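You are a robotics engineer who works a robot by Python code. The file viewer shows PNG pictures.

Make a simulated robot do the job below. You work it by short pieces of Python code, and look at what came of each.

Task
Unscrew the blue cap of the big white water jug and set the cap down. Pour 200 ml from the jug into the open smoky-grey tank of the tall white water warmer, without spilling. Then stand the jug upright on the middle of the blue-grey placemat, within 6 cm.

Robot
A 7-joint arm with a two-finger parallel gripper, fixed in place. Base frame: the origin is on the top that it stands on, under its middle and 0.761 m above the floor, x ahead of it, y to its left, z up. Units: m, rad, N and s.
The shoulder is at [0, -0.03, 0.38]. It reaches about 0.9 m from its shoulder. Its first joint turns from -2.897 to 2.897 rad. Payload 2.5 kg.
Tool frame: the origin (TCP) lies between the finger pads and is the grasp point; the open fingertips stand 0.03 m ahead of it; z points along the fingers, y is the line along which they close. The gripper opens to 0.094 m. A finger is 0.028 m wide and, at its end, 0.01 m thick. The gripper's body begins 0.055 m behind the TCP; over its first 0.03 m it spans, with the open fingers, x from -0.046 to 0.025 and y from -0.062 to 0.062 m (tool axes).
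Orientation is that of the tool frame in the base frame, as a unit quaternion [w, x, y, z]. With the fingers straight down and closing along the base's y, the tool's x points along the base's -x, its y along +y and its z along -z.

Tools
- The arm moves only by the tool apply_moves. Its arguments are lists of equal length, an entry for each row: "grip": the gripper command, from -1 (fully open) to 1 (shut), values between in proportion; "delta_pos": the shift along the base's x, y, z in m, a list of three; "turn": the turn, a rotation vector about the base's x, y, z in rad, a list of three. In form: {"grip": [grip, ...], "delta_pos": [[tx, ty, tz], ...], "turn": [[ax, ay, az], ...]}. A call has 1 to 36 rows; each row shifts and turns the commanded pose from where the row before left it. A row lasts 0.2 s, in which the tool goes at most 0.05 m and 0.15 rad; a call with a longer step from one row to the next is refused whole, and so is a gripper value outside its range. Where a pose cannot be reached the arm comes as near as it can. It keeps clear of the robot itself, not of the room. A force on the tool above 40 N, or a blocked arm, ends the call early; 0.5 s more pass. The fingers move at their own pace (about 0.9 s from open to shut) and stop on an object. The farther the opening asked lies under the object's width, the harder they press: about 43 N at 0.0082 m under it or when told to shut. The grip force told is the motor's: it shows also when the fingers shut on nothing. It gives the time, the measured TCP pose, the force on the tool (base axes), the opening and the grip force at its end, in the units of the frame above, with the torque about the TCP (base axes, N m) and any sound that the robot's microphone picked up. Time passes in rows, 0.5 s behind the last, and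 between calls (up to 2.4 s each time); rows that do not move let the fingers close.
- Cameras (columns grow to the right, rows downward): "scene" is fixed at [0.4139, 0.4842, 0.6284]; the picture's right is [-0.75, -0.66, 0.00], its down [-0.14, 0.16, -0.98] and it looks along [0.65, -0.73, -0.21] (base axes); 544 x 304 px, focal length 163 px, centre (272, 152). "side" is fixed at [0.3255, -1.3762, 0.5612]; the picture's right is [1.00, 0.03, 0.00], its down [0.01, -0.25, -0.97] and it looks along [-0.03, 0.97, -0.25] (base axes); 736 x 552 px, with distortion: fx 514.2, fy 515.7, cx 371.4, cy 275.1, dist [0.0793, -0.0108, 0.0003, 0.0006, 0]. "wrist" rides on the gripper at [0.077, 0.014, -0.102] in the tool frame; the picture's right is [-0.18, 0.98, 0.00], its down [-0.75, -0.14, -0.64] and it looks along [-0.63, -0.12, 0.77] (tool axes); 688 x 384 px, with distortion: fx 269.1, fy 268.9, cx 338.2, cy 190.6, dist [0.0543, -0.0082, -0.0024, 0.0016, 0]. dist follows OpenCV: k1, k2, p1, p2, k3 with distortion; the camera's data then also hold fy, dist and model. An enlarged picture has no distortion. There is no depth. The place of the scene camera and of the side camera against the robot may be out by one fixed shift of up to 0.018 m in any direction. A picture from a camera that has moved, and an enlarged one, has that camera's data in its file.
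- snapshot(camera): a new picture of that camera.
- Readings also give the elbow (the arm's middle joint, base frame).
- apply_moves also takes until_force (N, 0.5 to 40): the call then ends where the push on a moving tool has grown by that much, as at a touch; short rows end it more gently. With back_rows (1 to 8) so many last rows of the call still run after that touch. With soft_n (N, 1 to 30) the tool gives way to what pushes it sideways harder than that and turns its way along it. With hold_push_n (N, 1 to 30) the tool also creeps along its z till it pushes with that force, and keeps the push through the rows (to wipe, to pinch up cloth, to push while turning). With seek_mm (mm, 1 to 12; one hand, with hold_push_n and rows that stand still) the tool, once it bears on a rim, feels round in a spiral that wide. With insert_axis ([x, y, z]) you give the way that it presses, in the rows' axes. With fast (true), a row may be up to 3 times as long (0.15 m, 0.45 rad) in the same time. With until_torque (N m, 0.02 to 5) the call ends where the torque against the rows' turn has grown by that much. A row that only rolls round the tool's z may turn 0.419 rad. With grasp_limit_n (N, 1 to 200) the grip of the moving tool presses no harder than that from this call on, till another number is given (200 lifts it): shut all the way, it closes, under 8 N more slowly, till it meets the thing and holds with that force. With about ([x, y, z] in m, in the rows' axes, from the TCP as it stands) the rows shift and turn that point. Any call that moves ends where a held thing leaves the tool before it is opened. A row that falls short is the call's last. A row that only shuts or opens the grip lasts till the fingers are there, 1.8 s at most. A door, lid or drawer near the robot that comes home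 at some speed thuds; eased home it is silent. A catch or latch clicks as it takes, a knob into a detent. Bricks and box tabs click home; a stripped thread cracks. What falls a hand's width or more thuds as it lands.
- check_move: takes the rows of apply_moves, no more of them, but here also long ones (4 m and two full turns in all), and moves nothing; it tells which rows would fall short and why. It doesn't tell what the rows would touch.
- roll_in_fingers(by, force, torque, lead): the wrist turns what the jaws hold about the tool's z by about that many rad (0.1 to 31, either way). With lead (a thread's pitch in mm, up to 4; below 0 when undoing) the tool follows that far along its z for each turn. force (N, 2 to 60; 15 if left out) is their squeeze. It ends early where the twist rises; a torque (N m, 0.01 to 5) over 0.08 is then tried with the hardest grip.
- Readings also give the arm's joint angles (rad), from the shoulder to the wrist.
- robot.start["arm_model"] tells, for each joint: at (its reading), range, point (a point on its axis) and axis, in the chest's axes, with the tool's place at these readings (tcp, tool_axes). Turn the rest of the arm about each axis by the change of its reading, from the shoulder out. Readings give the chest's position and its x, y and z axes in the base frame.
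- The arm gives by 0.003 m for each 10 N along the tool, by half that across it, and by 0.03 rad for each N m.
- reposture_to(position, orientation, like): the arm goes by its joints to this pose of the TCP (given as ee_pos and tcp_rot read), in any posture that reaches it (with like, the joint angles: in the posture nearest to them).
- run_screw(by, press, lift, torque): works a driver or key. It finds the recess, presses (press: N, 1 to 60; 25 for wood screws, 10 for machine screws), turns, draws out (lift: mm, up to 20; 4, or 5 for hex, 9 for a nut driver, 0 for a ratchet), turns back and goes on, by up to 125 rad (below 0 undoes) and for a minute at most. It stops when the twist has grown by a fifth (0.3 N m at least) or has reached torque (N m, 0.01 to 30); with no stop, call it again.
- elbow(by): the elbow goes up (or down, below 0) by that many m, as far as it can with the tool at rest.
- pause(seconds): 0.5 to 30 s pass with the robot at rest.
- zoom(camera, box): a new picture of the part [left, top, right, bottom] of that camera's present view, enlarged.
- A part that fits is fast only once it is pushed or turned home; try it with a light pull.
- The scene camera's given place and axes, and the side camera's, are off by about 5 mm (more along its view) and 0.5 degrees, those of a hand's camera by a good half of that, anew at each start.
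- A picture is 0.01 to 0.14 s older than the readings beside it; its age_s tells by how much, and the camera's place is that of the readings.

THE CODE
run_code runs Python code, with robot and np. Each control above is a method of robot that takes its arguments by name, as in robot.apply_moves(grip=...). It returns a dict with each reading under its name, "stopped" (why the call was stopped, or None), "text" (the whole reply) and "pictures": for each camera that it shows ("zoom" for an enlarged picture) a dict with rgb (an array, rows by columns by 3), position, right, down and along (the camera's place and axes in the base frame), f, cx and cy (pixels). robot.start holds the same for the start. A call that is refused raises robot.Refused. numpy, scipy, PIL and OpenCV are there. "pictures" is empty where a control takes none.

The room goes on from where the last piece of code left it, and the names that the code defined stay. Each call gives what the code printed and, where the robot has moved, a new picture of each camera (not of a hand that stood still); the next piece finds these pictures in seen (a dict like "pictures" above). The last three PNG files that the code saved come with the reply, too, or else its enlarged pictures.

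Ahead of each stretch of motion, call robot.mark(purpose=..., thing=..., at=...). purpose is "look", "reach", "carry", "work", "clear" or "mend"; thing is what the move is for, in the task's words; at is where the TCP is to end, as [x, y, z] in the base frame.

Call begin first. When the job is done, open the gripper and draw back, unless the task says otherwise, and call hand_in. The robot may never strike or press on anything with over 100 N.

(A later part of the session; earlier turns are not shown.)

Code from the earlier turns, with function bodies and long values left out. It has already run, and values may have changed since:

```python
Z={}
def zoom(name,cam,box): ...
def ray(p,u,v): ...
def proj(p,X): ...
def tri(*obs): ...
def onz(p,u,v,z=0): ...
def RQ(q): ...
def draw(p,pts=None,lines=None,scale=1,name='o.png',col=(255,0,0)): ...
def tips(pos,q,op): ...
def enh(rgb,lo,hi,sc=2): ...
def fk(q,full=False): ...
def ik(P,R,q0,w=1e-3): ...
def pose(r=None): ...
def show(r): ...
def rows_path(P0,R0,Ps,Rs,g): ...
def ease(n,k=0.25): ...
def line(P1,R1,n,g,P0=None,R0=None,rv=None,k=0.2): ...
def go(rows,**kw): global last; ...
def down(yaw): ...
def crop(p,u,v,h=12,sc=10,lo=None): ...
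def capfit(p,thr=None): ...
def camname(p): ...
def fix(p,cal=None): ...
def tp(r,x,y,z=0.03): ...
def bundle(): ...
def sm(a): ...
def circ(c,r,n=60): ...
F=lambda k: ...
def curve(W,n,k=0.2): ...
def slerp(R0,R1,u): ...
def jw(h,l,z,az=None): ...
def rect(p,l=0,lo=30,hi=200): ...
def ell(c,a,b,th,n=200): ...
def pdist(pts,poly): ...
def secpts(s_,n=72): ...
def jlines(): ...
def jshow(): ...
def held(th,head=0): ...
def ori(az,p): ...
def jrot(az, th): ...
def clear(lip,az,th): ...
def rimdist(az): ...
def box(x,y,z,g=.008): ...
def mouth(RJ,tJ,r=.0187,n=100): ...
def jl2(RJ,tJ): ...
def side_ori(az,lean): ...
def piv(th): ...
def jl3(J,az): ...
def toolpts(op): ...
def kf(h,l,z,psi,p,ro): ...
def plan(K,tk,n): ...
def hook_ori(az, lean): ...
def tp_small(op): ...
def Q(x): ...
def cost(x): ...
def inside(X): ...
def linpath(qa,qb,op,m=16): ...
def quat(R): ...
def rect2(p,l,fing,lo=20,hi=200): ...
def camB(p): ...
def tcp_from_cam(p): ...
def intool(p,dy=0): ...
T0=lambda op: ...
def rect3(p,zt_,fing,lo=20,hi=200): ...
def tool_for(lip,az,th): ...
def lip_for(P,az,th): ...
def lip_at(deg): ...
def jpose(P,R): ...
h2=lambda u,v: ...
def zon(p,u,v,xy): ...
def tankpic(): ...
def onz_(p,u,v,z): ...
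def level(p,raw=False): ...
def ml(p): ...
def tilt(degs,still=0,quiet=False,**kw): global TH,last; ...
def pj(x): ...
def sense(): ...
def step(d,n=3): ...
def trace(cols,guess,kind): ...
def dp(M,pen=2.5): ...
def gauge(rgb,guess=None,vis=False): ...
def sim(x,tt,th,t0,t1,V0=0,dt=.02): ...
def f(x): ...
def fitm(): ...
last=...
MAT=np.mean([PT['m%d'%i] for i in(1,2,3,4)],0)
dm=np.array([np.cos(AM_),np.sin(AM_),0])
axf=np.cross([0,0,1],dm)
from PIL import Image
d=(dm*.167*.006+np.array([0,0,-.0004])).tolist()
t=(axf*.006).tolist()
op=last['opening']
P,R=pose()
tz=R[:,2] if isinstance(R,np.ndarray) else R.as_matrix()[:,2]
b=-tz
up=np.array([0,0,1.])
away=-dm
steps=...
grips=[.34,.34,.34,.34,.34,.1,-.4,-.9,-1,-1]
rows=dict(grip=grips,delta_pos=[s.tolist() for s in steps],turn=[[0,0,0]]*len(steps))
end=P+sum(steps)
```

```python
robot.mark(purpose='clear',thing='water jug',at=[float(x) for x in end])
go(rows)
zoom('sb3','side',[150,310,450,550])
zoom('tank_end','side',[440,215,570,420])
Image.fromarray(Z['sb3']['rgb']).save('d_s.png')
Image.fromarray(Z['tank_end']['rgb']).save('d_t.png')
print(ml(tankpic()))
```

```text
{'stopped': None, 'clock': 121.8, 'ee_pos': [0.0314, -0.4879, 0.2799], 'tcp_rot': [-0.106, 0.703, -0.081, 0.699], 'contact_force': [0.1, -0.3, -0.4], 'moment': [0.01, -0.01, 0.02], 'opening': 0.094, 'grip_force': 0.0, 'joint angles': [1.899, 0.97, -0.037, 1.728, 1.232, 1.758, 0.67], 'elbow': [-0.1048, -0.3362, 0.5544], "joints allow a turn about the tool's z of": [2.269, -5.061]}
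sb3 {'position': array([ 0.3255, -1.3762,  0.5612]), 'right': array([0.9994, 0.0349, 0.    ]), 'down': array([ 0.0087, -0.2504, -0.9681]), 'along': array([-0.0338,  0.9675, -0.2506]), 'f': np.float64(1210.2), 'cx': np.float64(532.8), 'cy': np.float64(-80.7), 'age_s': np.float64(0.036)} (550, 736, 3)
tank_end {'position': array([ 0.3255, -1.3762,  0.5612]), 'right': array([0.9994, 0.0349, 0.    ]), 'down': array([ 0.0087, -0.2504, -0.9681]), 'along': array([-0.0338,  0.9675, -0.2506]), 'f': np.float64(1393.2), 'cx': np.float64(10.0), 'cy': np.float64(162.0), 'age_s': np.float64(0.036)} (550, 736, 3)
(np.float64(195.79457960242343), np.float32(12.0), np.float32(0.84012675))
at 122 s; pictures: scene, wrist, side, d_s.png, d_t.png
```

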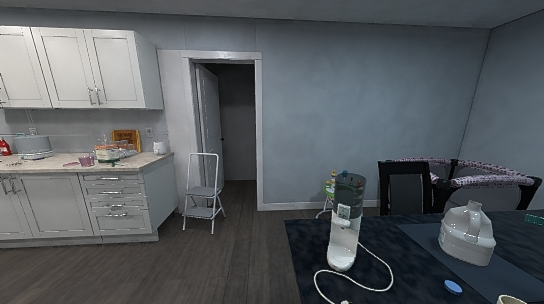

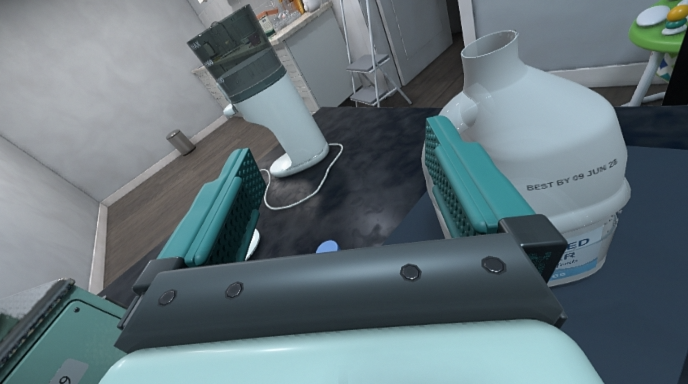

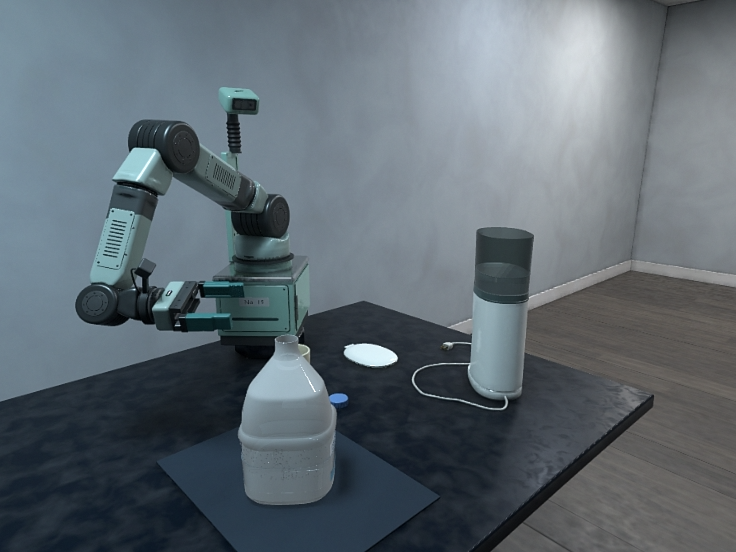

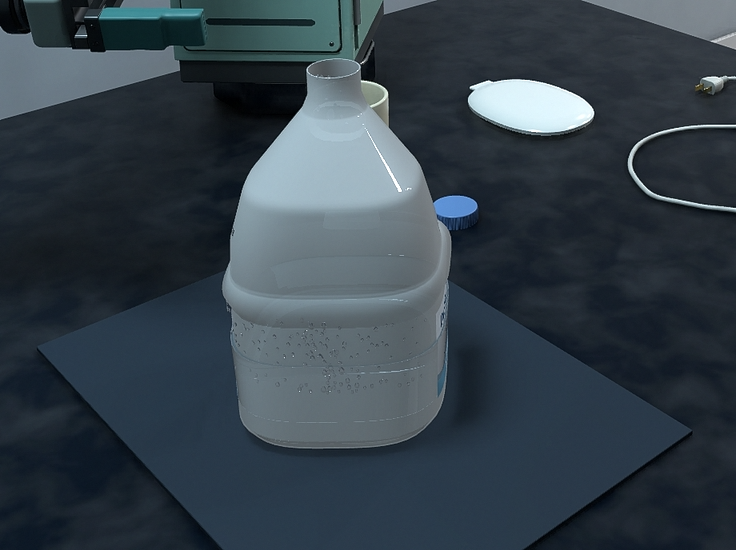

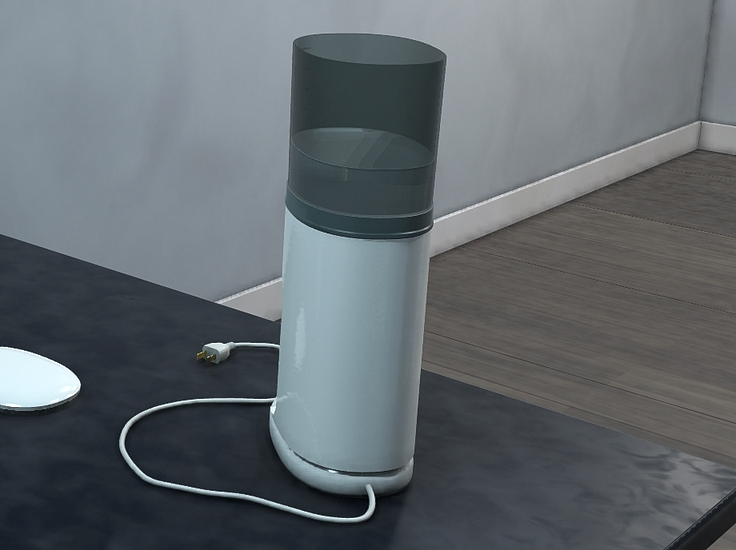

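```python
p=F('sb3')
try:
    a=onz(p,(37,348),.002);b_=onz(p,(692,431),.002);m=onz(p,(334,69),.257)
except Exception as e:
    print(e);a=onz(p,37,348,.002);b_=onz(p,692,431,.002);m=onz(p,334,69,.257)
a,b_,m=map(lambda v:np.ravel(v),(a,b_,m))
print(a,b_,(a+b_)/2,MAT,m,np.linalg.norm((m-(a+b_)/2)[:2]))
```

```text
unsupported operand type(s) for -: 'tuple' and 'float'
[-0.0824 -0.5569  0.002 ] [ 0.4248 -0.6394  0.002 ] [ 0.1712 -0.5981  0.002 ] [ 0.1703 -0.5958  0.002 ] [ 0.1717 -0.5988  0.257 ] 0.0008200609733428508
at 122 s; pictures: none, as the robot has not moved
```

Request:
hand_in()

```text
Handed in.
```

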